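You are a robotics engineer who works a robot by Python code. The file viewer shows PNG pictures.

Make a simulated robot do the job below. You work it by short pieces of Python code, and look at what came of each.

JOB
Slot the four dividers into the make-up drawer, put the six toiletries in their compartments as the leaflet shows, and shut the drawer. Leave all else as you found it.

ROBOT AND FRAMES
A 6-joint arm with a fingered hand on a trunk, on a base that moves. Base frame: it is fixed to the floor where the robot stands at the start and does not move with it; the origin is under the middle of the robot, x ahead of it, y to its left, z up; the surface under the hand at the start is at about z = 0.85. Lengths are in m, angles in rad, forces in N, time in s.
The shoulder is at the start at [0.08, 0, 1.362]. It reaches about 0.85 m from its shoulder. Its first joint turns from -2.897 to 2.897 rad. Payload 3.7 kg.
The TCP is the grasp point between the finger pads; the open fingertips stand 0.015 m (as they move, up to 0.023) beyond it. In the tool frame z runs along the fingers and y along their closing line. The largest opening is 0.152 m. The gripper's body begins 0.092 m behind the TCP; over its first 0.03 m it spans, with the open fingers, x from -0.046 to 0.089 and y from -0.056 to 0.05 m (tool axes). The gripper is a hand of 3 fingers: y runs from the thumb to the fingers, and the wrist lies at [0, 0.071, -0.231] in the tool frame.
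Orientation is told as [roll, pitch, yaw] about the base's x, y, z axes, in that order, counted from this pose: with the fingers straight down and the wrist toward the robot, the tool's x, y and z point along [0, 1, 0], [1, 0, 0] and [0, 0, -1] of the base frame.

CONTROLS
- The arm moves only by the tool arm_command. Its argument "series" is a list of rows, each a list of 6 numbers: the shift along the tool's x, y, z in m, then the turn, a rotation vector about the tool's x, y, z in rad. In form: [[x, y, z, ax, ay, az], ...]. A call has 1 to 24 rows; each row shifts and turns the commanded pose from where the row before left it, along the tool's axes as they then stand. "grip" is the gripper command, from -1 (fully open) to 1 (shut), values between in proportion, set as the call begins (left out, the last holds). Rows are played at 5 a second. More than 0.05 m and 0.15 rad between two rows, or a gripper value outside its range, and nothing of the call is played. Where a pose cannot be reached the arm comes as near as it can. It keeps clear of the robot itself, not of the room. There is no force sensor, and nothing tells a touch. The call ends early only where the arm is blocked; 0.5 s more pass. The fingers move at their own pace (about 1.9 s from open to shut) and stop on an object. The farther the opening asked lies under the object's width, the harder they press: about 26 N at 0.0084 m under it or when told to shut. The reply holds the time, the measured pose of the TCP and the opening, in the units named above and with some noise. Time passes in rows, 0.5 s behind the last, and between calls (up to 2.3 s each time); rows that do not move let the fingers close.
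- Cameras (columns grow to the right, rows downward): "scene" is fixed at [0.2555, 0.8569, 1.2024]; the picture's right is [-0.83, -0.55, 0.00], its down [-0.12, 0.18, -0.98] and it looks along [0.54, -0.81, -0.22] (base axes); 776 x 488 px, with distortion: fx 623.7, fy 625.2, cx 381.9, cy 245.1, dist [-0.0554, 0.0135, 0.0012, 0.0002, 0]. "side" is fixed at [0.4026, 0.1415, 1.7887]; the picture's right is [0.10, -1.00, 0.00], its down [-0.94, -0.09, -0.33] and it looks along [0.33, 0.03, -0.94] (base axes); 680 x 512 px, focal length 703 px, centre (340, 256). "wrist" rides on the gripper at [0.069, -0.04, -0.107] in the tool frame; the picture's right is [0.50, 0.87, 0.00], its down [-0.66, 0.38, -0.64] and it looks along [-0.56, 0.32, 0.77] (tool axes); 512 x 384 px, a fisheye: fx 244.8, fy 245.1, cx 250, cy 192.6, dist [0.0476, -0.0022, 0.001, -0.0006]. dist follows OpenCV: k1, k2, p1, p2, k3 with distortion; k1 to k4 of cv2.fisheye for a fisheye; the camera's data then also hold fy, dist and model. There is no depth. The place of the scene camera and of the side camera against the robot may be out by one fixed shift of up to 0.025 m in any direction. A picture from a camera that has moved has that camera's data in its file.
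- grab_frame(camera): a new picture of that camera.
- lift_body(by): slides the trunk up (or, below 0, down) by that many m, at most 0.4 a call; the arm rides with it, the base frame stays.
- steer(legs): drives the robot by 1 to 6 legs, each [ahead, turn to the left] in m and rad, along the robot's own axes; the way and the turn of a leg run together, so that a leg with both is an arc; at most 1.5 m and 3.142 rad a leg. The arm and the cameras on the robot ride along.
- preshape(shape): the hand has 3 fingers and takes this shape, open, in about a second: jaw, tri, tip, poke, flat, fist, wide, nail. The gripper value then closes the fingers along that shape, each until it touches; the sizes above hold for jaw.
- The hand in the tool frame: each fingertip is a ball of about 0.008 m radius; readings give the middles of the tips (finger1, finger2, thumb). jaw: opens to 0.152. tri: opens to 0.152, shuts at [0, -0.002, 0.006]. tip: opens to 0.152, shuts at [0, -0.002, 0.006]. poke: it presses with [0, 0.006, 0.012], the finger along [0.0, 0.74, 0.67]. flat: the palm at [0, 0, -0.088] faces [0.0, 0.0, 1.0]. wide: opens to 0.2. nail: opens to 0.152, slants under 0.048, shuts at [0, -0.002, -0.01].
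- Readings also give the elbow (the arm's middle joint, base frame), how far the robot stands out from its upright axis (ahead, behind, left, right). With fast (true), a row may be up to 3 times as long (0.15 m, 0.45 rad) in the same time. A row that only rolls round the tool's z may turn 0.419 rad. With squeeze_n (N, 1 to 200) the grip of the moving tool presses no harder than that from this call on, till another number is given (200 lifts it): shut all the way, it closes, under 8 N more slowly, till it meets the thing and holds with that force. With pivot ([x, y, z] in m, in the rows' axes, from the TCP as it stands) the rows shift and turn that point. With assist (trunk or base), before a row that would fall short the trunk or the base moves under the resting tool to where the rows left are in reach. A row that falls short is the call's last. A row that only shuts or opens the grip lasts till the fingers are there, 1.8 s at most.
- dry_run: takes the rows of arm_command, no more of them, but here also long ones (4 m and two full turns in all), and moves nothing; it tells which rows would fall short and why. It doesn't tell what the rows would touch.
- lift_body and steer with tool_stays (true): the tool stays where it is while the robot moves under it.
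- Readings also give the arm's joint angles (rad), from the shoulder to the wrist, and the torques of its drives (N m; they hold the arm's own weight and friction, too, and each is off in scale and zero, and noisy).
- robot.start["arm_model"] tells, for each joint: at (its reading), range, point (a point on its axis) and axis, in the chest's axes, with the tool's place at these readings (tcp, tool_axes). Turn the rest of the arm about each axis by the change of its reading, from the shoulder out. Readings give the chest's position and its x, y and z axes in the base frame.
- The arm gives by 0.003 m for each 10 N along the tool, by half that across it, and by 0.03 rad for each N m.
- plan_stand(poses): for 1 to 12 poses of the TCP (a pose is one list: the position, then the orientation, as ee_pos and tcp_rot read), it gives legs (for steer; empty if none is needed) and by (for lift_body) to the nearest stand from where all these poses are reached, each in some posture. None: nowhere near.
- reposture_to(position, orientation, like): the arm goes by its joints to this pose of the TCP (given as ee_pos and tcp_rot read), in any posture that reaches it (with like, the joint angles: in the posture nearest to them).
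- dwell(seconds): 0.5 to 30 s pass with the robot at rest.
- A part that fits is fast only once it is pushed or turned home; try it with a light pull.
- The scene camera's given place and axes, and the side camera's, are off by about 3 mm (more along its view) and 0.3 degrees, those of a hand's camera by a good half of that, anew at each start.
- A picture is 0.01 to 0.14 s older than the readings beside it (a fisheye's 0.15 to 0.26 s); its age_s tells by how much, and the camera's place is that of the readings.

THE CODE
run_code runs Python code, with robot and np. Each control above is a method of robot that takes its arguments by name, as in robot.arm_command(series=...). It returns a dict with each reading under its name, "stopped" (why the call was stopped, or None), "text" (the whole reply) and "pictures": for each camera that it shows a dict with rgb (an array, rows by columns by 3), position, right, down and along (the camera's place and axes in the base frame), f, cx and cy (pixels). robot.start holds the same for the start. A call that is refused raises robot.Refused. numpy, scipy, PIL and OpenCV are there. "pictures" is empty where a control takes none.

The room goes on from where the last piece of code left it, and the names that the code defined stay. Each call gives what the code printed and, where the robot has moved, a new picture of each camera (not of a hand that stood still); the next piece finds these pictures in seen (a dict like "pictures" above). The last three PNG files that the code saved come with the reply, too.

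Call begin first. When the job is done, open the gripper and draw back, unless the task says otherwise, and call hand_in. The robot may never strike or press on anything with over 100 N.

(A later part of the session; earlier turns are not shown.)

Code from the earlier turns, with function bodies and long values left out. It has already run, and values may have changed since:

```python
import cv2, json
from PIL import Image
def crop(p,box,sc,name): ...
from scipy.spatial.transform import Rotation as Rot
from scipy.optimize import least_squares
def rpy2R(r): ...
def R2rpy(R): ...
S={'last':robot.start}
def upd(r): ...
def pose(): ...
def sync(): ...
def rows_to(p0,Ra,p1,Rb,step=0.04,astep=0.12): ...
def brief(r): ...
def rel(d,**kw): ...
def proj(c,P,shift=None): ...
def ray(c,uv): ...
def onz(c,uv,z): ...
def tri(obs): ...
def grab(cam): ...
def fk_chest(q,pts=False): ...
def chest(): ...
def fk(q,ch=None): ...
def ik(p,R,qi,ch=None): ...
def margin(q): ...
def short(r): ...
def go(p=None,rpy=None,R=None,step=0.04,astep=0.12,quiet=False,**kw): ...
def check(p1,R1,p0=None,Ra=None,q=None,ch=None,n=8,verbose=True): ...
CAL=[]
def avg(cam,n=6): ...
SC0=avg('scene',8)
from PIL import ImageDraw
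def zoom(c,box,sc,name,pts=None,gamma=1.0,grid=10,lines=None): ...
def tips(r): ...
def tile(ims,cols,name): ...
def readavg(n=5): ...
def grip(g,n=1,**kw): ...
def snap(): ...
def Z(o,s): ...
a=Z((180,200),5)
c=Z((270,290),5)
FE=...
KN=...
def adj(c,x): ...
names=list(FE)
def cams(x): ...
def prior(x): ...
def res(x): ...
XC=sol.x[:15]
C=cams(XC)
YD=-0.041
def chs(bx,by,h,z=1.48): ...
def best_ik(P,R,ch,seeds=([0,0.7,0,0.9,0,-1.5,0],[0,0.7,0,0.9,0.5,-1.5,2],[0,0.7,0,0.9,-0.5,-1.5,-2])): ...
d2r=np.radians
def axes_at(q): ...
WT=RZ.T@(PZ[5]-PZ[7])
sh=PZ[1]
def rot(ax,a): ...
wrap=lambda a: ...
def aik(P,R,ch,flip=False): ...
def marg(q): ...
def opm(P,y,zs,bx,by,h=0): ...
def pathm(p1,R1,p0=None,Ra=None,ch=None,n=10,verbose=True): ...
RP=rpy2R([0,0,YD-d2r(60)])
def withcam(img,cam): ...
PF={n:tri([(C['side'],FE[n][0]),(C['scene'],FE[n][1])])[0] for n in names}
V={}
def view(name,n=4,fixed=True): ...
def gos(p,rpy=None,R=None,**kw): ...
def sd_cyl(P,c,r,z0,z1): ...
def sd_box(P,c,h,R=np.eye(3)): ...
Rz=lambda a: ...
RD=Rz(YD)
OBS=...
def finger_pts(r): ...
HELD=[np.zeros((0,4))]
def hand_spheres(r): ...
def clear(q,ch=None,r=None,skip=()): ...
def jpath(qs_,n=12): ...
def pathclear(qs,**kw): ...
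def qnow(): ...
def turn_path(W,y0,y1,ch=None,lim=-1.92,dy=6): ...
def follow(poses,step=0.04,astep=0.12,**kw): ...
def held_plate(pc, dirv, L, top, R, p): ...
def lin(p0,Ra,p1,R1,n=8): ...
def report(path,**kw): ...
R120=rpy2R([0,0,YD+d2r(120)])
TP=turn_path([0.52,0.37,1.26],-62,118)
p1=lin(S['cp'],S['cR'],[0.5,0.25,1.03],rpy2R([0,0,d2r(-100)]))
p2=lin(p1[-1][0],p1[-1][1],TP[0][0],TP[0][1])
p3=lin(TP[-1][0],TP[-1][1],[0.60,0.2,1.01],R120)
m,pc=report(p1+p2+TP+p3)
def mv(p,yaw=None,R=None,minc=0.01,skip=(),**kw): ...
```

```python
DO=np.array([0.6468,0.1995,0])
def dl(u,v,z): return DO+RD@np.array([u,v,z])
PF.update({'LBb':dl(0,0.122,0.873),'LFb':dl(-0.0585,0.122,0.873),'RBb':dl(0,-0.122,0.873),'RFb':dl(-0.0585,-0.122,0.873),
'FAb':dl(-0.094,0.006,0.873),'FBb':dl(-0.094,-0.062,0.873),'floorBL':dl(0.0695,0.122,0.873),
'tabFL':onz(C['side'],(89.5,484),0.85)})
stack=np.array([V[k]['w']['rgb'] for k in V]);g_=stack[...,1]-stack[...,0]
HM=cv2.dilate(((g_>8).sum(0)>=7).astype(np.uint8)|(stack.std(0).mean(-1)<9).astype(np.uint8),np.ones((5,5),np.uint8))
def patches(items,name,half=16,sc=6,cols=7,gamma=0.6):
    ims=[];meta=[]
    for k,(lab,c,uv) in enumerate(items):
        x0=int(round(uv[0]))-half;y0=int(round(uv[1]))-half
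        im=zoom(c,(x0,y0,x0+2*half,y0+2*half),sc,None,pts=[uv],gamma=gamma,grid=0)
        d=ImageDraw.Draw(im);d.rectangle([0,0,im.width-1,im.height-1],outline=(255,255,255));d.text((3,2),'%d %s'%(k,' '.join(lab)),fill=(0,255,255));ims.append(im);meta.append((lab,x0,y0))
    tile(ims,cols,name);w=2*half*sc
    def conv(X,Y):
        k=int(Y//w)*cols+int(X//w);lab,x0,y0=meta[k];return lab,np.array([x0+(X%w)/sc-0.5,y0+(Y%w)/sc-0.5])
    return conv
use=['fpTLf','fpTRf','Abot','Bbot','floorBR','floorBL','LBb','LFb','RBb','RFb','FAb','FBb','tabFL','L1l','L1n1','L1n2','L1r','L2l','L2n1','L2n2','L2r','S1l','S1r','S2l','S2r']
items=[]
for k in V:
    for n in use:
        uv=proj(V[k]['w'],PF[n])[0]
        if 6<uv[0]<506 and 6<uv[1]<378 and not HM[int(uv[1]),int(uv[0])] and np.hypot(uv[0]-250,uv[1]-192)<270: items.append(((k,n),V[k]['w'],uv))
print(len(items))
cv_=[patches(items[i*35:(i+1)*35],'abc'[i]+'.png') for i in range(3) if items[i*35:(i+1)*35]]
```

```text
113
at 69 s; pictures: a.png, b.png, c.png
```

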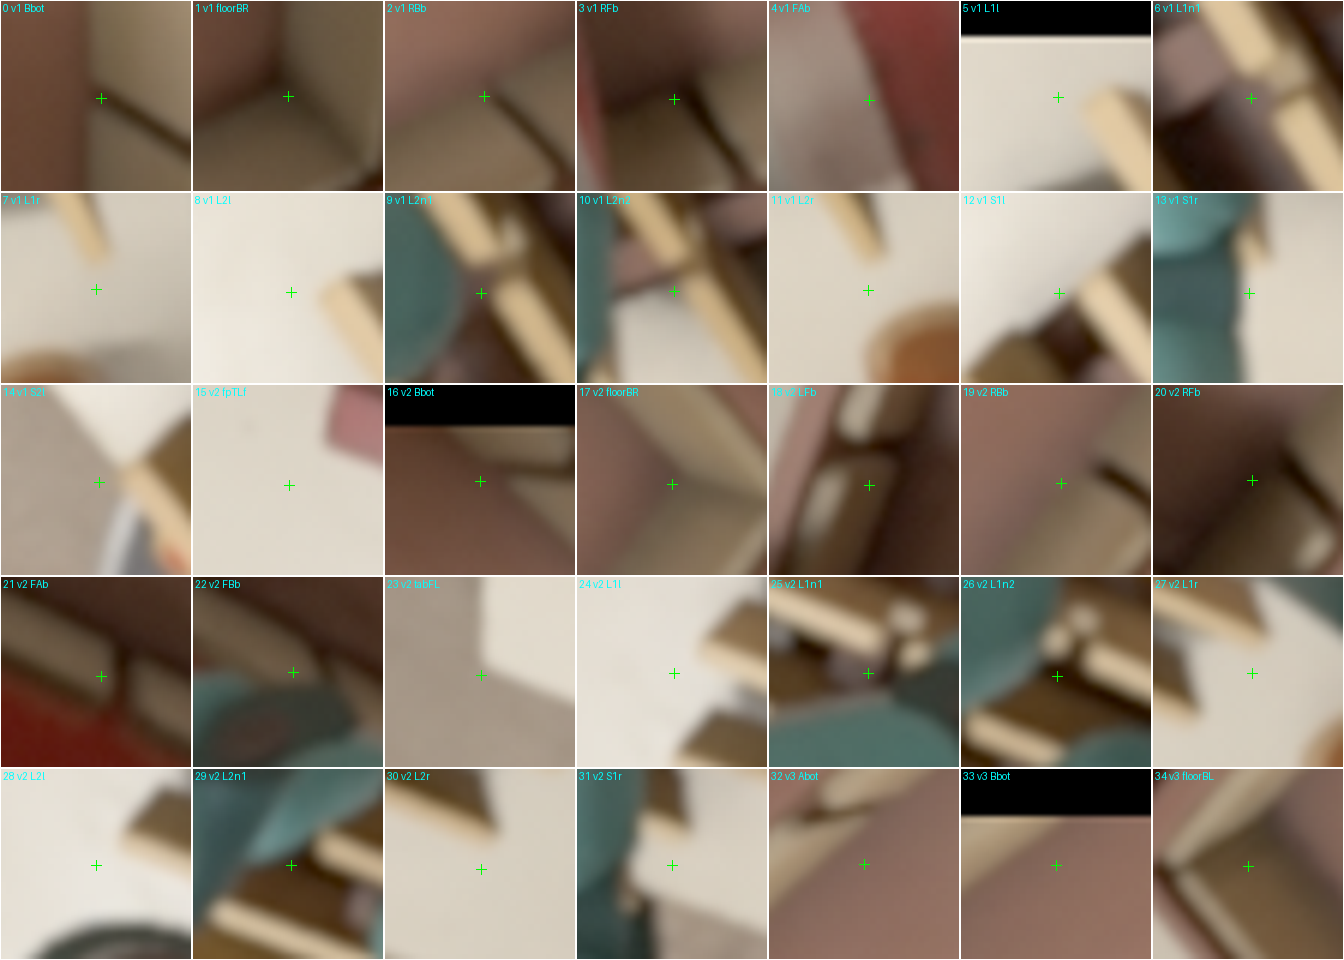

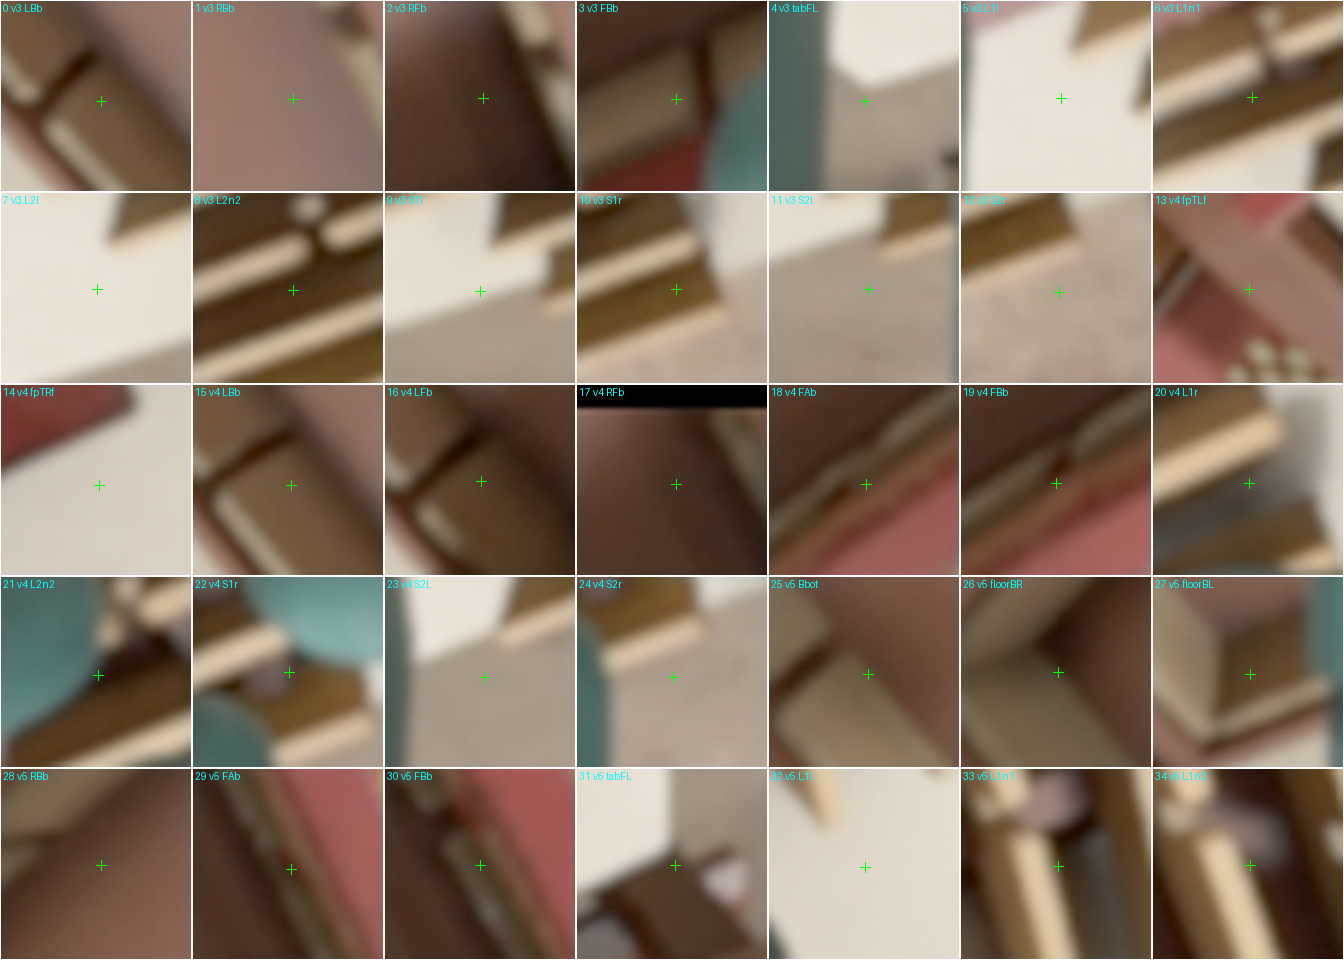

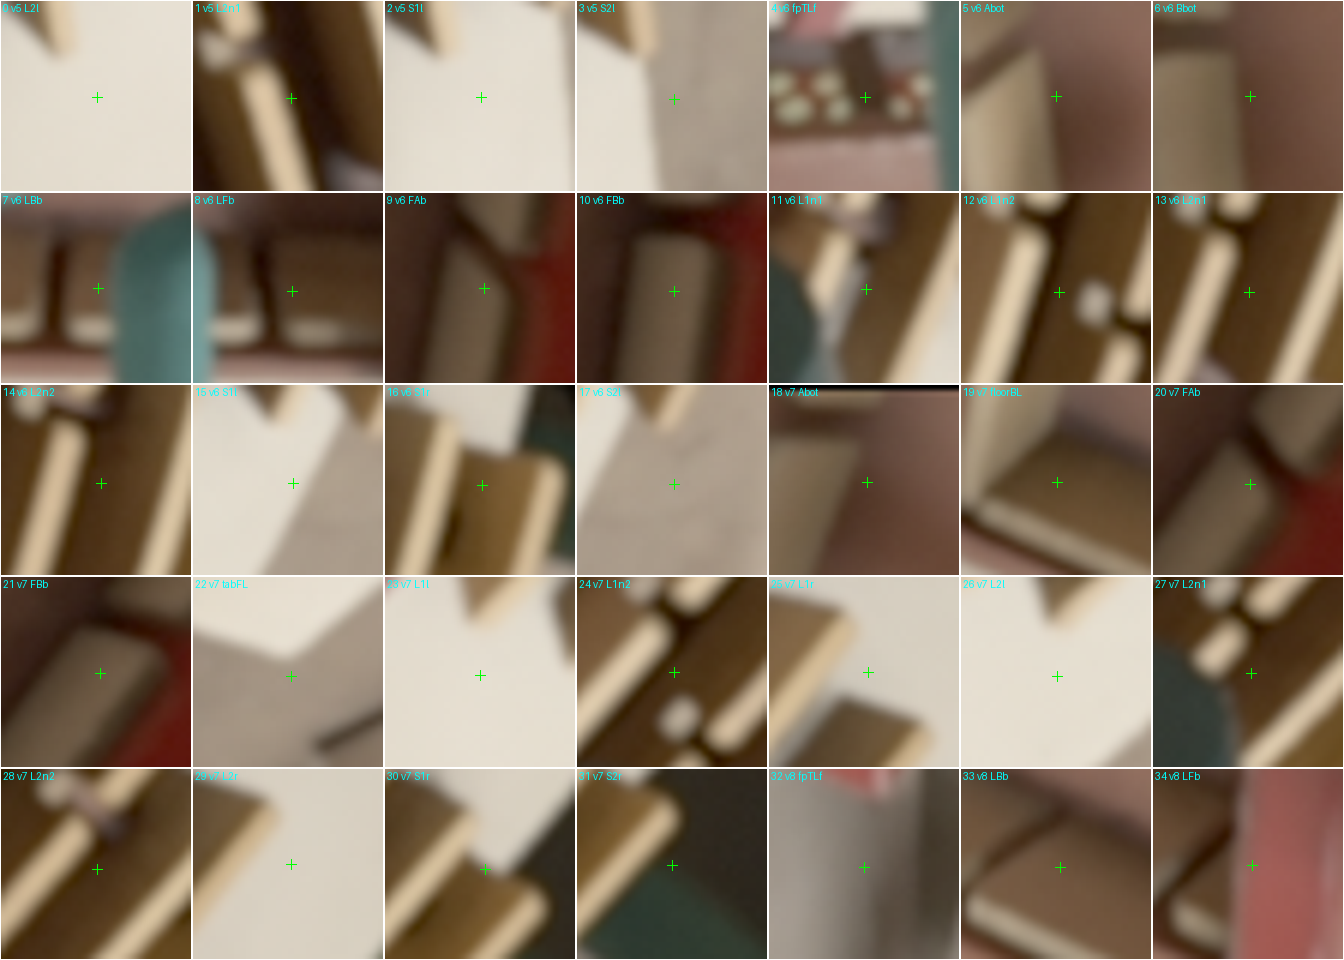

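```python
pk=[[(90,91),(278,80),(488,88),(688,84),(1097,94),(1276,84),(100,262),(332,284),(497,273),(688,267),(877,259),(1088,281),(1261,263),(126,470),(325,443),(492,466),(692,473),(899,451),(1092,466),(1283,448),(122,645),(322,645),(482,664),(701,648),(892,646),(1074,648),(1270,640),(125,841),(306,840),(498,833),(689,829),(1243,827)],
[(95,52),(697,40),(868,90),(1072,54),(1268,60),(110,246),(316,243),(493,251),(697,240),(882,255),(1080,245),(137,408),(290,433),(478,428),(1279,428),(499,638),(703,624),(842,640),(1040,645),(1222,637),(60,838),(671,849),(833,826),(1022,823),(1207,822)],
[(66,57),(250,52),(450,57),(648,58),(1033,36),(1232,35),(58,232),(258,232),(456,223),(640,218),(842,224),(1036,222),(1230,222),(76,410),(278,422),(449,418),(663,431),(868,421),(1057,430),(1241,426),(94,610),(285,660),(478,625),(670,613),(849,618),(1055,626),(1248,619),(96,810),(271,806),(467,815),(668,805),(885,795),(1065,812)]]
OB=[]
for f,L in zip(cv_,pk):
    for X,Y in L:
        (k,n),uv=f(X,Y);OB.append((k,n,uv))
for n in names: OB+=[('side',n,FE[n][0]),('scene',n,FE[n][1])]
OB+=[('side','floorBL',a(290,224)),('side','tabFL',np.array([89.5,484])),('side','LBb',a(243,447)),('side','LFb',a(200,653)),('scene','RBb',c(913,266))]
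def wcam(k,xm,xp):
    v=V[k];w={a_:b_ for a_,b_ in v['w'].items() if a_!='rgb'}
    return wfix(w,xm,xp)
WP=np.array([0.069,-0.04,-0.107]);al=np.array([-0.5567,0.3214,0.766]);rt=np.array([0.5,0.866,0]);WM=np.c_[rt,np.cross(al,rt),al]
def tool_of(w):
    Rw=np.c_[w['right'],w['down'],w['along']];U,_,Vt=np.linalg.svd(Rw@WM.T);R=U@Vt;return np.array(w['position'])-R@WP,R
def wfix(w,xm,xp=np.zeros(6)):
    p,R=tool_of(w);p=p+xp[:3];R=Rot.from_rotvec(xp[3:]).as_matrix()@R
    M=R@Rot.from_rotvec(xm[3:6]).as_matrix()@WM;w=dict(w)
    w['position']=p+R@(WP+xm[:3]);w['right'],w['down'],w['along']=M.T
    return w
print([ (tool_of(V[k]['w'])[0]-V[k]['p']).round(4) for k in V])
def solve_ba(OB,KN,kns=1.5,ps=(0.001,0.003)):
    fn=sorted({o[1] for o in OB});vs=sorted({o[0] for o in OB if o[0] in V});by={}
    for k,n,uv in OB: by.setdefault(k,[]).append((fn.index(n),uv))
    n0=21+6*len(vs)
    def allc(x):
        Cc=cams(x[:15])
        for i,k in enumerate(vs): Cc[k]=wcam(k,x[15:21],x[21+6*i:27+6*i])
        return Cc
    def res(x):
        Cc=allc(x);P=x[n0:].reshape(-1,3);xp=x[21:n0].reshape(-1,6)
        o=[prior(x[:15]),x[15:18]/0.002,x[18:21]/0.003,xp[:,:3].ravel()/ps[0],xp[:,3:].ravel()/ps[1]]
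        for k,L in by.items(): o.append(((proj(Cc[k],P[[i for i,_ in L]])-np.array([u for _,u in L]))/0.6).ravel())
        for cam,Pk,uv in KN: o.append((proj(Cc[cam],Pk)[0]-uv)/kns)
        return np.concatenate(o)
    x0=np.r_[XC,np.zeros(n0-15),np.concatenate([PF[n] for n in fn])]
    s_=least_squares(res,x0,loss='soft_l1',x_scale=0.003,max_nfev=40);x=s_.x;Cc=allc(x);P=dict(zip(fn,x[n0:].reshape(-1,3)))
    print('fixed',x[:15]);print('mount',x[15:21])
    for i,k in enumerate(vs): print(k,x[21+6*i:27+6*i])
    for k in by: print(k,'rms %.2f'%np.sqrt(np.mean([(proj(Cc[k],P[n])[0]-uv)**2 for kk,n,uv in OB if kk==k])),end='; ')
    print();print([(cam,(proj(Cc[cam],Pk)[0]-uv).round(1).tolist()) for cam,Pk,uv in KN])
    return x,Cc,P
xb,Cb,Pb=solve_ba(OB,KN,kns=3)
for n in Pb: print(n,Pb[n],(Pb[n]-PF[n]).round(4))
```

```text
[array([-0.0003, -0.0002,  0.0003]), array([-0.0006, -0.0001, -0.0003]), array([-0.    , -0.0008, -0.0002]), array([-0.0018, -0.0013,  0.0007]), array([0.0005, 0.0003, 0.0001]), array([-0.0021, -0.0017, -0.0007]), array([-0.001 ,  0.0009, -0.0004]), array([-0.0033, -0.0007,  0.0004])]
fixed [-0.0053 -0.0031  0.0136 -0.     -0.0003  0.0002 -0.0002 -0.0001 -0.0024 -0.0001  0.0002  0.      0.001   0.0005 -0.0009]
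mount [-0.0006  0.0004 -0.0024 -0.0042 -0.005   0.0003]
v1 [ 0.     -0.0002 -0.0004 -0.0003 -0.0001  0.001 ]
v2 [ 0.0004 -0.0003 -0.0005 -0.0009  0.001   0.0001]
v3 [-0.0002  0.0002 -0.001  -0.0004  0.0024 -0.002 ]
v4 [-0.0002 -0.0001 -0.0003  0.0001  0.0003  0.0002]
v5 [-0.001  -0.0001  0.0005 -0.0009 -0.0006 -0.0006]
v6 [-0.0001  0.001   0.0011  0.0026  0.0005 -0.0003]
v7 [ 0.0005  0.0002  0.0003 -0.002   0.0001  0.002 ]
v8 [ 0.0019  0.      0.0009  0.0006 -0.0017 -0.0006]
v1 rms 0.21; v2 rms 0.60; v3 rms 0.49; v4 rms 0.27; v5 rms 0.33; v6 rms 0.32; v7 rms 0.37; v8 rms 0.17; side rms 0.37; scene rms 0.42; 
[('scene', [3.4, -0.8]), ('scene', [0.6, -1.1]), ('scene', [-2.1, -0.6]), ('side', [-2.8, 2.8]), ('scene', [-1.2, 0.8]), ('scene', [-6.5, -0.0]), ('scene', [-2.2, -1.3]), ('side', [-2.9, 1.0])]
Abot [0.7229 0.1982 0.8667] [ 0.0057 -0.005  -0.0063]
Atop [0.7249 0.1979 0.8949] [ 0.0054 -0.0048 -0.0062]
Bbot [0.7196 0.1282 0.866 ] [ 0.0051 -0.0064 -0.0065]
Btop [0.7225 0.1276 0.895 ] [ 0.0055 -0.0062 -0.0063]
FAb [0.5556 0.2053 0.8668] [ 0.0025 -0.004  -0.0062]
FBb [0.5535 0.1347 0.8685] [ 0.0032 -0.0067 -0.0045]
L1l [0.4834 0.3287 0.878 ] [ 0.0014 -0.0031 -0.0061]
L1n1 [0.4803 0.2637 0.8784] [ 0.0011 -0.0038 -0.006 ]
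L1n2 [0.4777 0.1936 0.879 ] [ 0.0008 -0.005  -0.0061]
L1r [0.4725 0.0723 0.8783] [ 0.0007 -0.0071 -0.0069]
L2l [0.4566 0.3296 0.8783] [ 0.0011 -0.0033 -0.0062]
L2n1 [0.4509 0.2092 0.8786] [ 0.0001 -0.0047 -0.0061]
L2n2 [0.4484 0.1393 0.8787] [ 0.0003 -0.0065 -0.0061]
L2r [0.4455 0.0734 0.878 ] [ 0.0007 -0.0073 -0.0076]
LBb [0.6588 0.3181 0.8693] [ 0.007  -0.0033 -0.0037]
LFb [0.5994 0.3206 0.8692] [ 0.006  -0.0032 -0.0038]
RBb [0.6468 0.069  0.8688] [ 0.005  -0.0086 -0.0042]
RBtop [0.6456 0.0667 0.8961] [ 0.0035 -0.0077 -0.006 ]
RFb [0.5891 0.071  0.8677] [ 0.0058 -0.009  -0.0053]
S1l [0.4273 0.2894 0.8781] [ 0.     -0.0035 -0.006 ]
S1r [0.4206 0.1165 0.8783] [-0.     -0.0061 -0.0072]
S2l [0.4003 0.2908 0.8789] [-0.0007 -0.0033 -0.0055]
S2r [0.3935 0.1172 0.8789] [-0.0005 -0.0072 -0.0067]
floorBL [0.7247 0.3136 0.8712] [ 0.0035 -0.0049 -0.0018]
floorBR [0.7166 0.0666 0.8663] [ 0.0053 -0.0075 -0.0066]
fpBLf [0.5457 0.3442 0.8595] [ 0.0024 -0.0027 -0.0064]
fpBRf [0.5336 0.0511 0.861 ] [ 0.002  -0.0077 -0.0071]
fpTLb [0.5565 0.3446 0.9408] [ 0.0024 -0.0025 -0.0046]
fpTLf [0.5464 0.3442 0.9411] [ 0.0028 -0.0024 -0.0051]
fpTRb [0.5432 0.0508 0.9399] [ 0.0022 -0.0073 -0.0054]
fpTRf [0.5341 0.0502 0.9385] [ 0.0022 -0.0074 -0.0056]
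tabFL [0.3892 0.4627 0.8512] [ 0.0004 -0.0018  0.0012]
wallR [0.7521 0.057  0.9   ] [ 0.006  -0.0076 -0.0064]
at 69 s; pictures: none, as the robot has not moved
```

```python
vs=sorted(V)
for i,k in enumerate(vs):
    p,R=tool_of(V[k]['w']);xp=xb[21+6*i:27+6*i];p=p+xp[:3];R=Rot.from_rotvec(xp[3:]).as_matrix()@R
    print(k,'cam-cmd',(p-V[k]['cp'])*1e3,Rot.from_matrix(R@V[k]['cR'].T).as_rotvec()*1e3,' read-cmd',(V[k]['p']-V[k]['cp'])*1e3,(Rot.from_matrix(V[k]['R']@V[k]['cR'].T).as_rotvec()*1e3).round(1))
def wtool(xm):
    M=Rot.from_rotvec(xm[3:6]).as_matrix()@WM;w={a_:b_ for a_,b_ in V['v1']['w'].items() if a_!='rgb'}
    w['position']=WP+xm[:3];w['right'],w['down'],w['along']=M.T;return w
def ball(c,P,r=0.008):
    d=np.array(P)-c['position'];d/=np.linalg.norm(d);u=np.cross(d,[0.3,0.2,1]);u/=np.linalg.norm(u);v=np.cross(d,u)
    return proj(c,[P+r*(np.cos(t)*u+np.sin(t)*v) for t in np.linspace(0,2*np.pi,25)])
WT_=wtool(xb[15:21])
w0=dict(WT_);w0['rgb']=np.mean([CAL[i][0]['wrist']['rgb'] for i in range(3)],0)
ft=np.array(CAL[0][1]['fingertips'])
zoom(w0,(60,70,440,300),3.5,'a.png',lines=[ball(w0,P) for P in ft],gamma=0.6)
w1=dict(WT_);w1['rgb']=stack.mean(0);ft=np.array(V['v1']['r']['fingertips'])
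zoom(w1,(170,120,330,240),7,'b.png',lines=[ball(w1,P) for P in ft],gamma=0.6)
ims=[]
for k in('v1','v4','v5','v6','v7','v8'):
    s_=dict(Cb['scene']);s_['rgb']=V[k]['scene']['rgb'];i=vs.index(k)
    p,R=tool_of(V[k]['w']);xp=xb[21+6*i:27+6*i];T=p+xp[:3]+ft@R.T;u=proj(s_,T).mean(0)
    ims.append(zoom(s_,(u[0]-32,u[1]-30,u[0]+32,u[1]+20),7,None,lines=[ball(s_,P) for P in T],gamma=0.6,grid=0))
tile(ims,3,'c.png')
```

```text
v1 cam-cmd [-1.4566  0.9642 -0.9928] [1.8238 3.0978 0.0368]  read-cmd [-1.2  1.4 -0.9] [ 4.9  3.7 -0.8]
v2 cam-cmd [-1.1077 -0.013  -0.8566] [-1.5437  5.2113  0.8488]  read-cmd [-1.   0.3 -0.1] [-1.8  2.2  3.1]
v3 cam-cmd [-1.3844  0.5757 -2.0839] [ 1.2061  4.5079 -0.6239]  read-cmd [-1.2  1.1 -0.9] [ 1.4 -0.4 -0. ]
v4 cam-cmd [-2.7575  0.8747 -0.4627] [0.5636 1.7943 0.6447]  read-cmd [-0.7  2.3 -0.9] [ 1.4 -0.4 -0. ]
v5 cam-cmd [-0.818   1.6425 -0.4451] [ 0.7946  0.6275 -2.6081]  read-cmd [-0.3  1.4 -1. ] [ 2.2  2.3 -2.4]
v6 cam-cmd [-1.2837  1.7872 -0.4962] [ 0.6765  3.3507 -0.1716]  read-cmd [ 0.9  2.4 -0.9] [-0.7  2.7  2. ]
v7 cam-cmd [-0.4881  2.0156 -1.1251] [-4.9085  4.0539  0.0803]  read-cmd [ 0.   0.9 -1.1] [-3.   0.1 -1.7]
v8 cam-cmd [-0.8194  1.6294 -0.1444] [-0.7537  1.7583 -0.6653]  read-cmd [ 0.6  2.3 -1.5] [-1.   0.  -1.7]
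at 69 s; pictures: a.png, b.png, c.png
```

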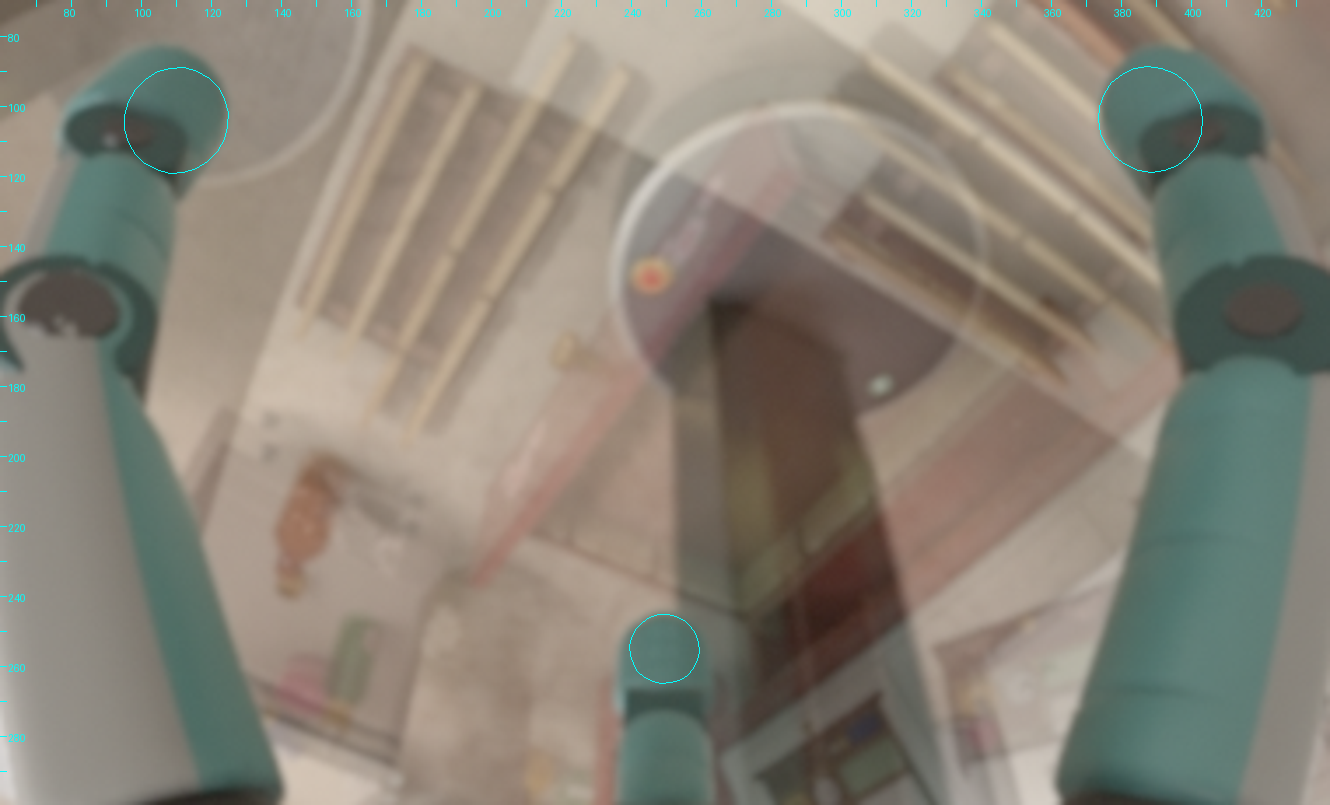

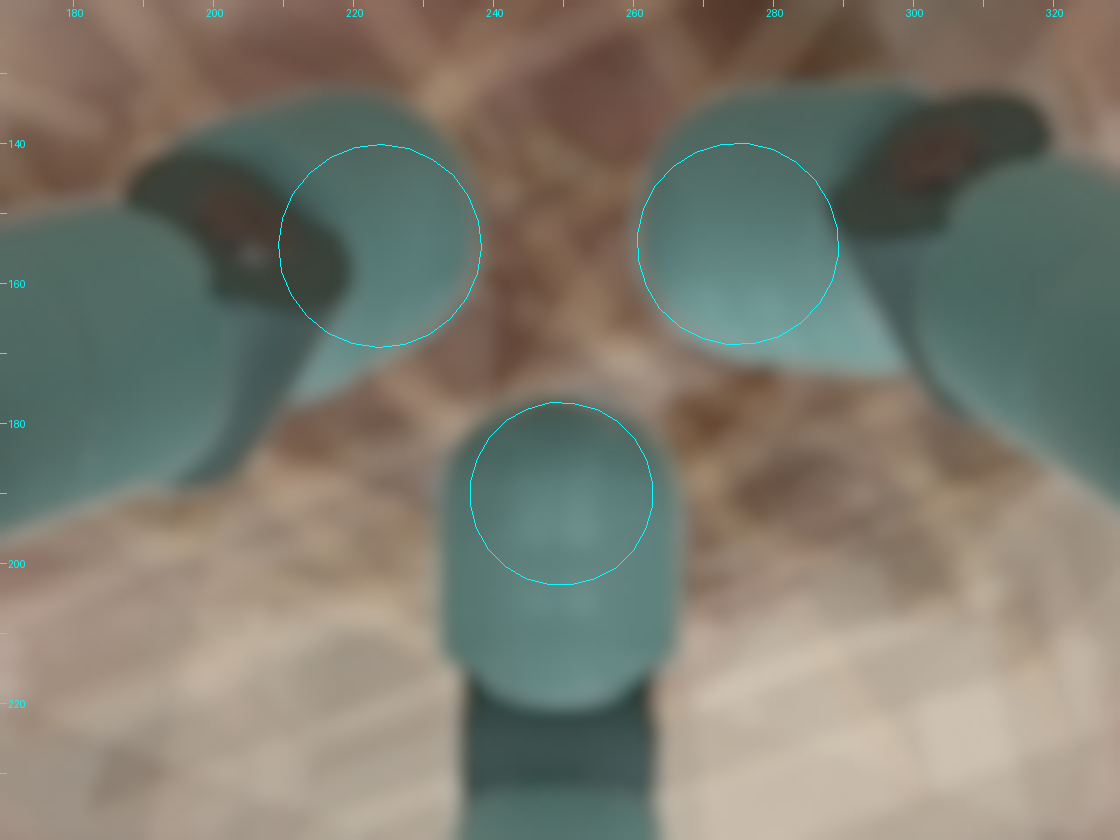

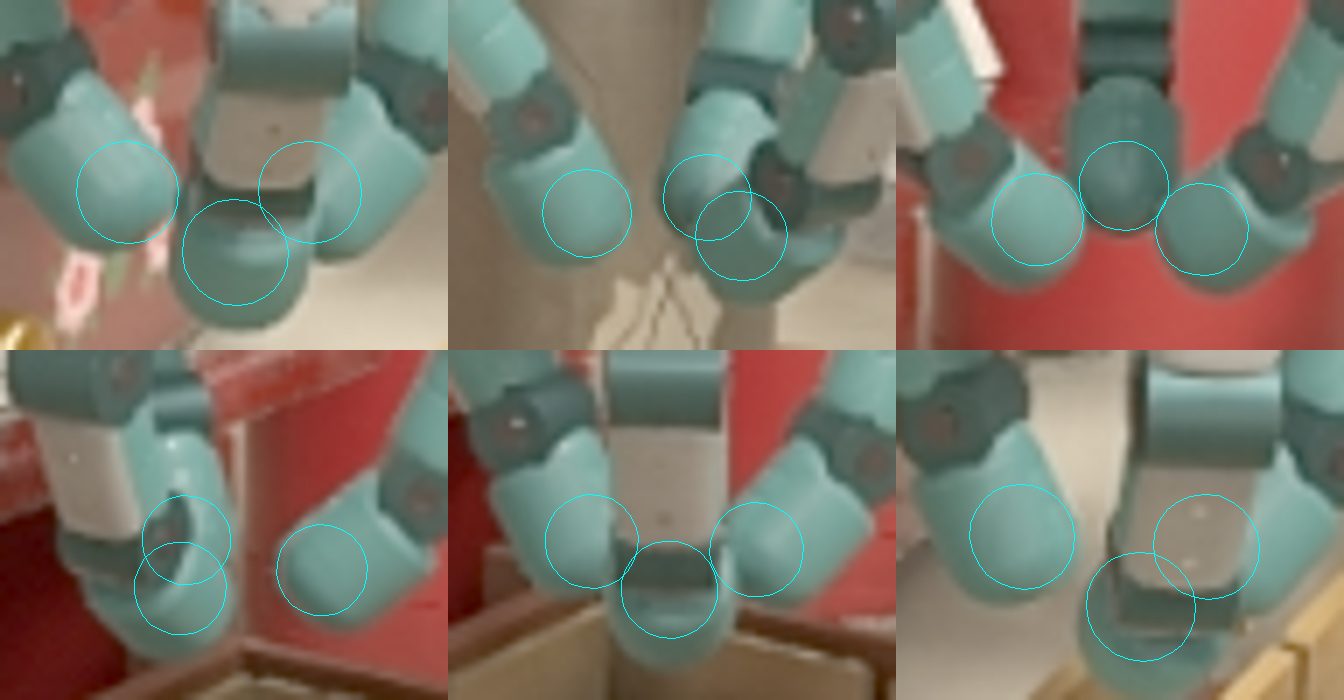

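```python
offp=np.array([-0.0008,0.0013,-0.0009]);offR=Rot.from_rotvec([0,0.0022,-0.0003]).as_matrix()
S['cp']=S['cp']+offp;S['cR']=offR@S['cR']
for k in V: V[k]['cp']=V[k]['cp']+offp;V[k]['cR']=offR@V[k]['cR']
def blend(v):
    p,R=tool_of(v['w']);P=0.5*v['cp']+0.25*p+0.25*v['p'];Rm=Rot.from_matrix([v['cR'],R,v['R']]).mean(weights=[0.5,0.25,0.25]).as_matrix();return P,Rm
def wat(p,R,xm,rgb=None):
    w={a_:b_ for a_,b_ in V['v1']['w'].items() if a_!='rgb'};M=R@Rot.from_rotvec(xm[3:6]).as_matrix()@WM
    w['position']=p+R@(WP+xm[:3]);w['right'],w['down'],w['along']=M.T
    if rgb is not None: w['rgb']=rgb
    return w
for k in V: V[k]['b']=blend(V[k])
def wcam(k,xm,xp):
    p,R=V[k]['b'];return wat(p+xp[:3],Rot.from_rotvec(xp[3:]).as_matrix()@R,xm)
KN2=[]
for (cam,Pk,uv),rr in zip(KN,[CAL[0][1]]*4+[CAL[1][1]]*4):
    d=Pk-np.array(rr['ee_pos']);d[2]=0;KN2.append((cam,Pk+0.0024*d/np.linalg.norm(d),uv))
PF.update(Pb);XC=xb[:15]
xb,Cb,Pb=solve_ba(OB,KN2,kns=1.5,ps=(0.0006,0.002))
C={k:Cb[k] for k in('side','scene')};XM=xb[15:21];PF.update(Pb)
for n in('L1','L2','S1','S2'):
    d=PF[n+'l']-PF[n+'r'];print(n,(PF[n+'l']+PF[n+'r'])/2,'len %.4f yaw %.4f'%(np.linalg.norm(d),np.arctan2(-d[0],d[1])))
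for A_,B_ in(('LBb','RBb'),('LFb','RFb'),('fpTLf','fpTRf'),('fpBLf','fpBRf'),('Abot','FAb'),('Bbot','FBb')):
    d=PF[A_]-PF[B_];print(A_,B_,(PF[A_]+PF[B_])/2,'len %.4f'%np.linalg.norm(d),np.arctan2(-d[0],d[1]),np.arctan2(d[1],d[0]))
for n in PF: print(n,PF[n])
```

```text
fixed [-0.0043 -0.0036  0.0128 -0.0002  0.0003 -0.      0.0001 -0.     -0.0023  0.0001 -0.0004  0.0003  0.0002  0.     -0.0013]
mount [-0.001   0.0009 -0.003  -0.0042 -0.0047  0.0005]
v1 [ 0.      0.0002 -0.0002  0.0002 -0.0001  0.0006]
v2 [ 0.0001 -0.0003 -0.0003 -0.0007  0.0006  0.0001]
v3 [ 0.      0.     -0.0006 -0.0004  0.0007 -0.0007]
v4 [-0.0006 -0.0001  0.      0.0001  0.0006  0.0005]
v5 [-0.     -0.      0.0002 -0.0004 -0.0008 -0.0008]
v6 [-0.0004  0.0002  0.0004  0.0009  0.0008 -0.0003]
v7 [ 0.0004  0.0002  0.0001 -0.0011 -0.0002  0.0007]
v8 [ 0.0007  0.      0.0006  0.0004 -0.001  -0.0004]
v1 rms 0.22; v2 rms 0.64; v3 rms 0.54; v4 rms 0.27; v5 rms 0.37; v6 rms 0.32; v7 rms 0.40; v8 rms 0.25; side rms 0.37; scene rms 0.42; 
[('scene', [1.0, -0.4]), ('scene', [0.7, -1.2]), ('scene', [1.7, -0.2]), ('side', [-0.5, 2.3]), ('scene', [-2.4, 0.6]), ('scene', [-1.4, 0.3]), ('scene', [-2.5, -0.3]), ('side', [-1.3, -0.5])]
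L1 [0.4785 0.2007 0.879 ] len 0.2561 yaw -0.0423
L2 [0.4516 0.2017 0.8791] len 0.2558 yaw -0.0429
S1 [0.4245 0.2032 0.8791] len 0.1727 yaw -0.0391
S2 [0.3976 0.2042 0.8797] len 0.1733 yaw -0.0389
LBb RBb [0.653  0.1939 0.8699] len 0.2490 -0.04922021501438955 1.5215761117805071
LFb RFb [0.5945 0.196  0.8693] len 0.2495 -0.04148869263995561 1.529307634154941
fpTLf fpTRf [0.5405 0.1974 0.9405] len 0.2936 -0.040798226228848745 1.529998100566048
fpBLf fpBRf [0.54   0.1979 0.8613] len 0.2928 -0.04140256760247272 1.5293937591924238
Abot FAb [0.6393 0.2019 0.8678] len 0.1670 -1.6133940802905913 -0.042597753495694564
Bbot FBb [0.6366 0.1318 0.8684] len 0.1658 -1.6099336594355553 -0.0391373326406588
fpTLf [0.5465 0.3441 0.9418]
fpTLb [0.5568 0.3445 0.9415]
fpTRb [0.5435 0.0513 0.9408]
fpTRf [0.5346 0.0508 0.9393]
fpBLf [0.546  0.3442 0.8605]
fpBRf [0.5339 0.0516 0.8621]
Atop [0.7247 0.1981 0.896 ]
Abot [0.7228 0.1984 0.8678]
Btop [0.7224 0.1279 0.896 ]
Bbot [0.7195 0.1285 0.8672]
floorBR [0.7164 0.0671 0.8675]
RBtop [0.6457 0.0672 0.8971]
wallR [0.7519 0.0576 0.9011]
L1l [0.4839 0.3287 0.8788]
L1n1 [0.4808 0.2638 0.8793]
L1n2 [0.4782 0.1938 0.8799]
L1r [0.4731 0.0728 0.8792]
L2l [0.4571 0.3295 0.8792]
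L2n1 [0.4514 0.2093 0.8795]
L2n2 [0.4489 0.1396 0.8796]
L2r [0.4461 0.0739 0.8789]
S1l [0.4279 0.2894 0.879 ]
S1r [0.4212 0.1169 0.8793]
S2l [0.401  0.2908 0.8797]
S2r [0.3942 0.1176 0.8797]
LBb [0.6591 0.3183 0.8699]
LFb [0.5997 0.3207 0.8699]
RBb [0.6468 0.0695 0.8699]
RFb [0.5893 0.0714 0.8687]
FAb [0.5559 0.2055 0.8677]
FBb [0.5538 0.135  0.8696]
floorBL [0.7246 0.3136 0.8724]
tabFL [0.3898 0.4624 0.852 ]
at 69 s; pictures: none, as the robot has not moved
```

```python
OBS['front']=lambda P:sd_box(P,[0.5455,0.1972,0.901],[0.005,0.147,0.04],RD)
OBS['knob']=lambda P:sd_cyl(P,(0.526,0.198),0.012,0.890,0.912)
OBS['flask']=lambda P:sd_cyl(P,(0.572,-0.049),0.052,0.85,1.085)
OBS['thermos']=lambda P:sd_cyl(P,(0.760,-0.108),0.058,0.85,1.125)
OBS['amber']=lambda P:sd_cyl(P,(0.436,0.005),0.021,0.85,0.95)
OBS['green']=lambda P:sd_cyl(P,(0.504,-0.157),0.021,0.85,0.98)
YD=-0.0418;RD=Rz(YD);RP=rpy2R([0,0,YD-d2r(60)]);R120=rpy2R([0,0,YD+d2r(120)]);R180=rpy2R([0,0,YD+np.pi])
mv([0.47,0.26,1.0],178)
TPr=TP[::-1];p1=lin(S['cp'],S['cR'],TPr[0][0],TPr[0][1]);p3=lin(TPr[-1][0],TPr[-1][1],[0.4757,0.2292,0.97],RP)
m,pc=report(p1+TPr+p3)
assert m>0.03 and pc[0][0]>0.02
follow(p1+TPr+p3)
mv([0.4757,0.2292,0.90],R=RP,skip=('front','knob'),step=0.02)
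def plate_lines(c,pc,yaw,L,top,h=0.028,t=0.005,R=None):
    R=Rz(yaw) if R is None else R;o=np.array([pc[0],pc[1],top]);f=lambda u,v,w:o+R@np.array([u,v,w]);out=[]
    def seg(A_,B_): out.append(proj(c,[A_+s_*(B_-A_) for s_ in np.linspace(0,1,12)]))
    for u in(-t/2,t/2):
        seg(f(u,-L/2,0),f(u,L/2,0))
        for v in(-L/2,L/2): seg(f(u,v,0),f(u,v,-h))
    for v in(-L/2,L/2):
        for w in(0,-h): seg(f(-t/2,v,w),f(t/2,v,w))
    return out
def cur(name='tmp',n=3):
    view(name,n);v=V.pop(name);p,R=blend(v);v['b']=(p,R)
    v['W']=wat(p,R,XM,v['w']['rgb']);v['SC']=withcam(v['scene'],'scene');v['SD']=withcam(v['side'],'side');v['T']=p+np.array(v['r']['fingertips'])@R.T
    print('pose',p,R2rpy(R),'read-cmd',((v['p']-v['cp'])*1e3).round(1),(Rot.from_matrix(v['R']@v['cR'].T).as_rotvec()*1e3).round(1));return v
v=cur()
zoom(v['W'],(130,0,380,290),4,'a.png',lines=plate_lines(v['W'],[0.4785,0.2007],YD,0.256,0.879)+[ball(v['W'],P) for P in v['T']],gamma=0.7)
zoom(v['SC'],(465,330,605,480),7,'b.png',lines=plate_lines(v['SC'],[0.4785,0.2007],YD,0.256,0.879)+[ball(v['SC'],P) for P in v['T']],gamma=0.7)
```

```text
t 70.1 pos [0.471, 0.2596, 1.0007] rot [0.003, -0.001, 3.105] w 0.0158 stop None q [-0.873, 0.176, 0.0, 1.866, -0.532, -1.569, -2.363]
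margin 0.09 jump 0.14 [(0.04, 'front', 'fing'), (0.053, 'knob', 'fing'), (0.105, 'table', 'fing'), (0.151, 'flask', 'fore')]
t 84.2 pos [0.4773, 0.2294, 0.9705] rot [0.004, 0.004, -1.085] w 0.0158 stop None q [-0.466, 0.225, 0.0, 1.677, 0.731, -1.833, 1.773]
t 85.4 pos [0.4775, 0.2296, 0.9001] rot [0.001, 0.002, -1.087] w 0.0158 stop None q [-0.469, 0.215, 0.0, 1.428, 0.702, -1.635, 1.604]
pose [0.4761 0.2294 0.9001] [ 0.0008  0.0004 -1.0877] read-cmd [1.5 0.2 0.4] [ 2.7 -0.8  2. ]
at 86 s; pictures: scene, wrist, side, a.png, b.png
```

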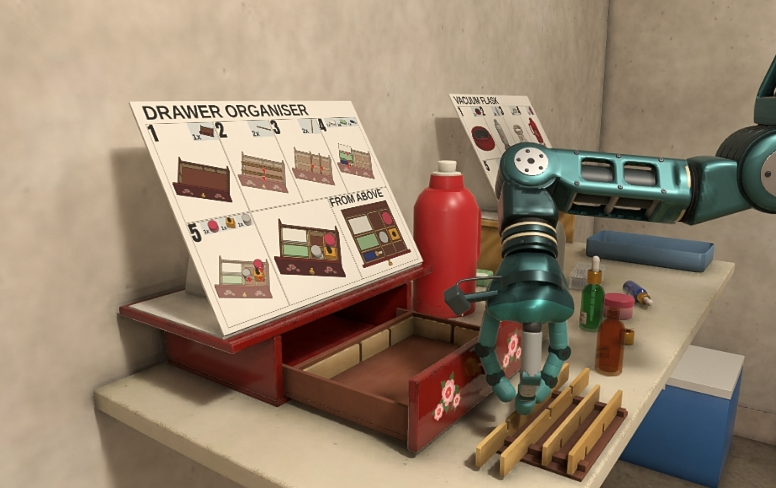

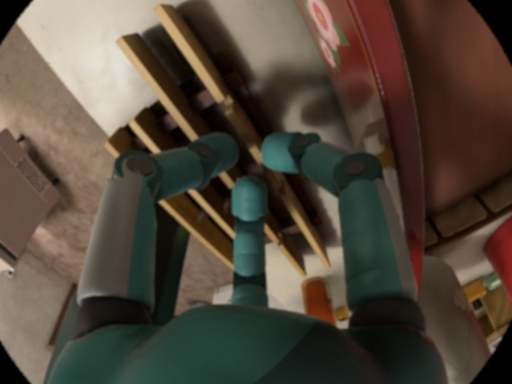

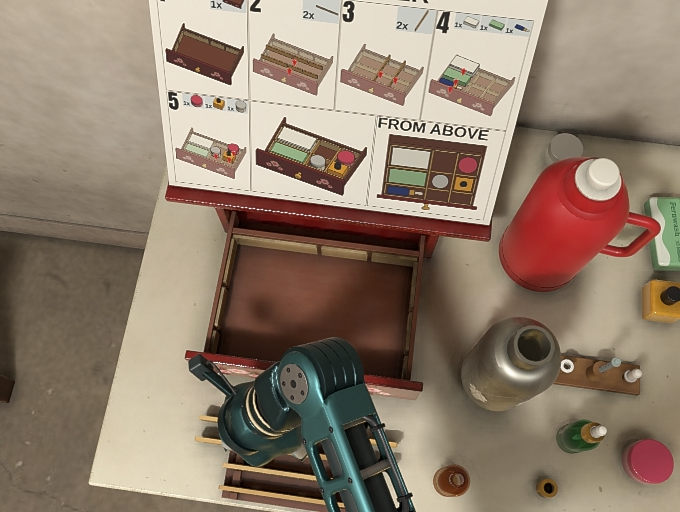

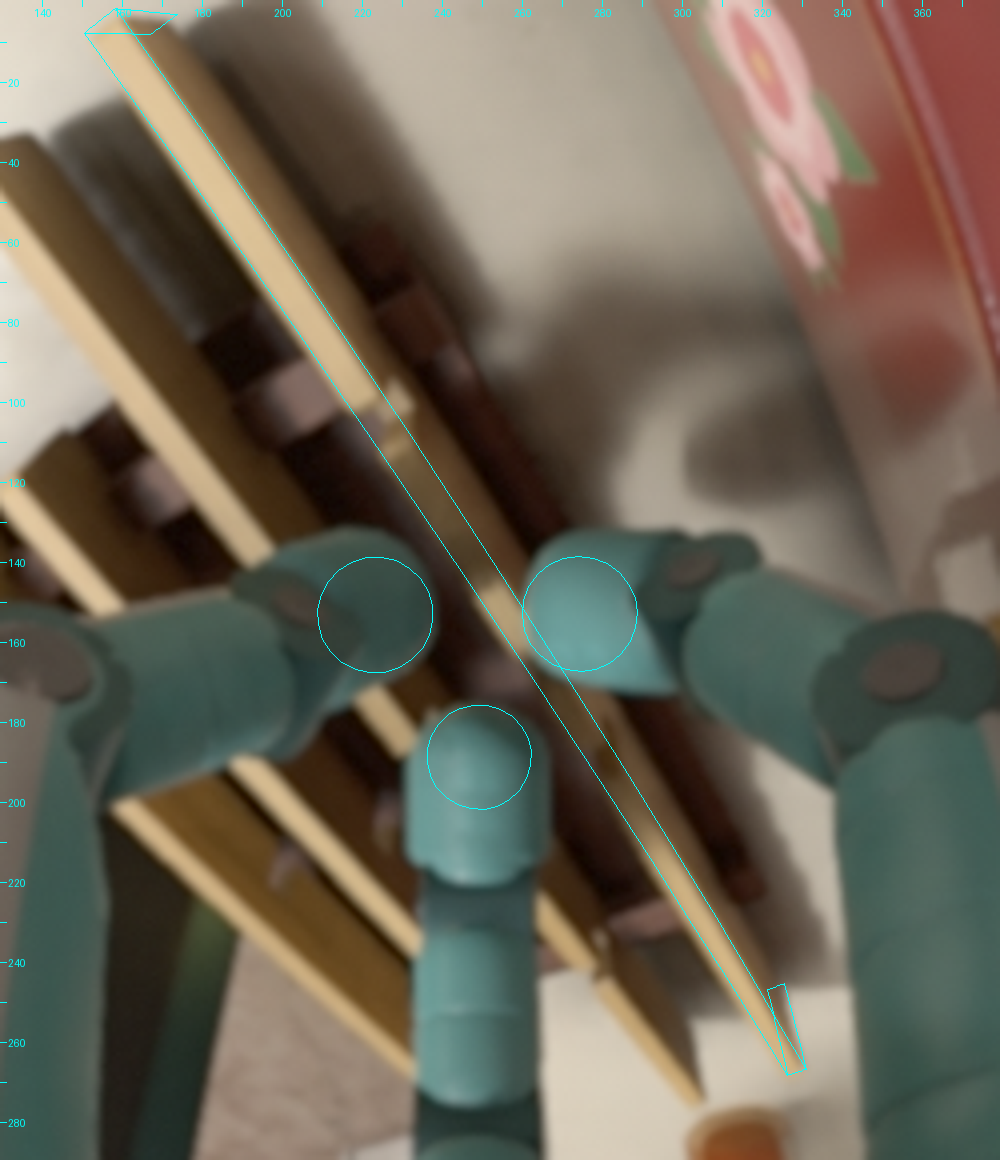

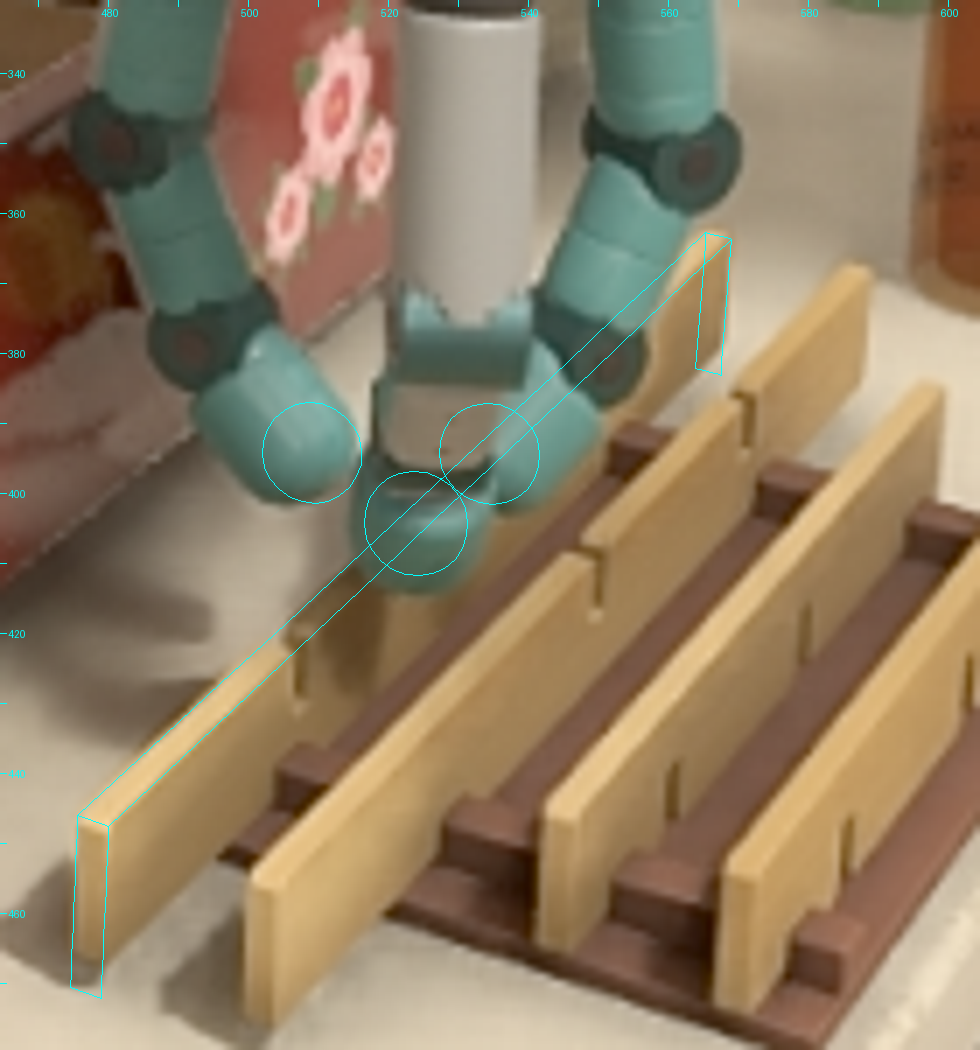

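```python
def gray(c):
    g=np.asarray(c['rgb'],np.float32);return g.mean(-1) if g.ndim==3 else g
def track(c0,c1,uv,half=7,rad=6,up=8):
    u,v=int(round(uv[0])),int(round(uv[1]))
    A_=np.asarray(c0['rgb'],np.float32);B_=np.asarray(c1['rgb'],np.float32)
    gs=lambda I,h:cv2.resize(cv2.getRectSubPix(I,(2*h+1,2*h+1),(float(u),float(v))),None,fx=up,fy=up,interpolation=cv2.INTER_CUBIC)
    m=cv2.matchTemplate(gs(B_,half+rad),gs(A_,half),cv2.TM_CCOEFF_NORMED);_,mx,_,l=cv2.minMaxLoc(m)
    return np.array([l[0]/up-rad,l[1]/up-rad,round(mx,2)])
WATCH={'L1l':FE['L1l'][1],'L2l':FE['L2l'][1],'L1r':FE['L1r'][1],'L2r':FE['L2r'][1],'rack':(581,478),'panel':(414,380)}
def watch(ref=None,keys=None,c=None):
    c=c or avg('scene',2);print('   ',{k:track(ref or SC0,c,u).round(2).tolist() for k,u in WATCH.items() if keys is None or k in keys});return c
watch()
for z in(0.888,0.885,0.883,0.881):
    r=go([0.4757,0.2292,z],step=0.004);print('   ',r['fingertips'],r['joint torques']);watch()
v=cur()
zoom(v['W'],(170,80,330,240),6,'a.png',lines=plate_lines(v['W'],[0.4785,0.2007],YD,0.256,0.879,h=0.025)+[ball(v['W'],P) for P in v['T']],gamma=0.6)
zoom(v['SC'],(465,350,605,480),7,'b.png',gamma=0.7)
```

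```text
{'L1l': [0.12, 0.38, 0.85], 'L2l': [0.0, -0.12, 0.99], 'L1r': [-0.88, 6.0, 0.23], 'L2r': [1.12, -6.0, 0.41], 'rack': [0.0, 0.0, 1.0], 'panel': [0.0, 0.12, 0.9]}
t 86.9 pos [0.4754, 0.2298, 0.8884] rot [0.002, 0.002, -1.087] w 0.0158 stop None q [-0.469, 0.215, 0.0, 1.381, 0.7, -1.599, 1.573]
    [[0.014, 0.0079, 0.0066], [-0.0145, 0.0082, 0.0056], [0.0001, -0.0167, 0.006]] [-2.84, 7.69, 0.13, 6.44, 0.99, -0.19, -0.01]
    {'L1l': [0.12, 0.5, 0.84], 'L2l': [0.0, -0.12, 0.99], 'L1r': [-3.62, -6.0, 0.63], 'L2r': [1.0, -6.0, 0.44], 'rack': [0.0, 0.0, 1.0], 'panel': [-0.12, 0.12, 0.88]}
t 87.4 pos [0.4762, 0.2305, 0.8861] rot [0.002, 0.002, -1.087] w 0.0158 stop None q [-0.469, 0.215, 0.0, 1.368, 0.7, -1.59, 1.566]
    [[0.014, 0.0079, 0.0066], [-0.0145, 0.0082, 0.0056], [0.0001, -0.0167, 0.006]] [-2.55, 7.67, 0.12, 6.33, 0.99, -0.28, 0.03]
    {'L1l': [0.12, 0.5, 0.84], 'L2l': [0.0, -0.12, 0.99], 'L1r': [0.0, -4.75, 0.62], 'L2r': [1.0, -6.0, 0.45], 'rack': [0.0, 0.0, 1.0], 'panel': [-0.12, 0.12, 0.87]}
t 87.9 pos [0.4768, 0.2302, 0.8836] rot [0.002, 0.002, -1.087] w 0.0158 stop None q [-0.469, 0.216, 0.0, 1.358, 0.7, -1.585, 1.56]
    [[0.014, 0.0079, 0.0066], [-0.0145, 0.0082, 0.0056], [0.0001, -0.0167, 0.006]] [-2.53, 7.62, -0.01, 6.37, 0.96, -0.29, 0.04]
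    {'L1l': [0.12, 0.5, 0.84], 'L2l': [0.0, -0.12, 0.99], 'L1r': [-4.12, -2.12, 0.62], 'L2r': [0.88, -6.0, 0.45], 'rack': [0.0, 0.0, 1.0], 'panel': [-0.12, 0.0, 0.87]}
t 88.4 pos [0.4771, 0.2302, 0.8816] rot [0.002, 0.002, -1.087] w 0.0158 stop None q [-0.469, 0.218, 0.0, 1.349, 0.7, -1.578, 1.555]
    [[0.014, 0.0079, 0.0066], [-0.0145, 0.0082, 0.0056], [0.0001, -0.0167, 0.006]] [-2.65, 7.84, 0.15, 6.24, 0.98, -0.27, 0.01]
    {'L1l': [0.12, 0.38, 0.84], 'L2l': [0.0, -0.12, 0.99], 'L1r': [-4.62, 0.0, 0.61], 'L2r': [0.88, -6.0, 0.46], 'rack': [0.0, 0.0, 1.0], 'panel': [-0.12, 0.0, 0.87]}
pose [0.4761 0.2297 0.8815] [ 0.0008  0.0008 -1.0879] read-cmd [1.6 1.  0.7] [ 2.7 -0.8  2. ]
at 89 s; pictures: scene, wrist, side, a.png, b.png
```

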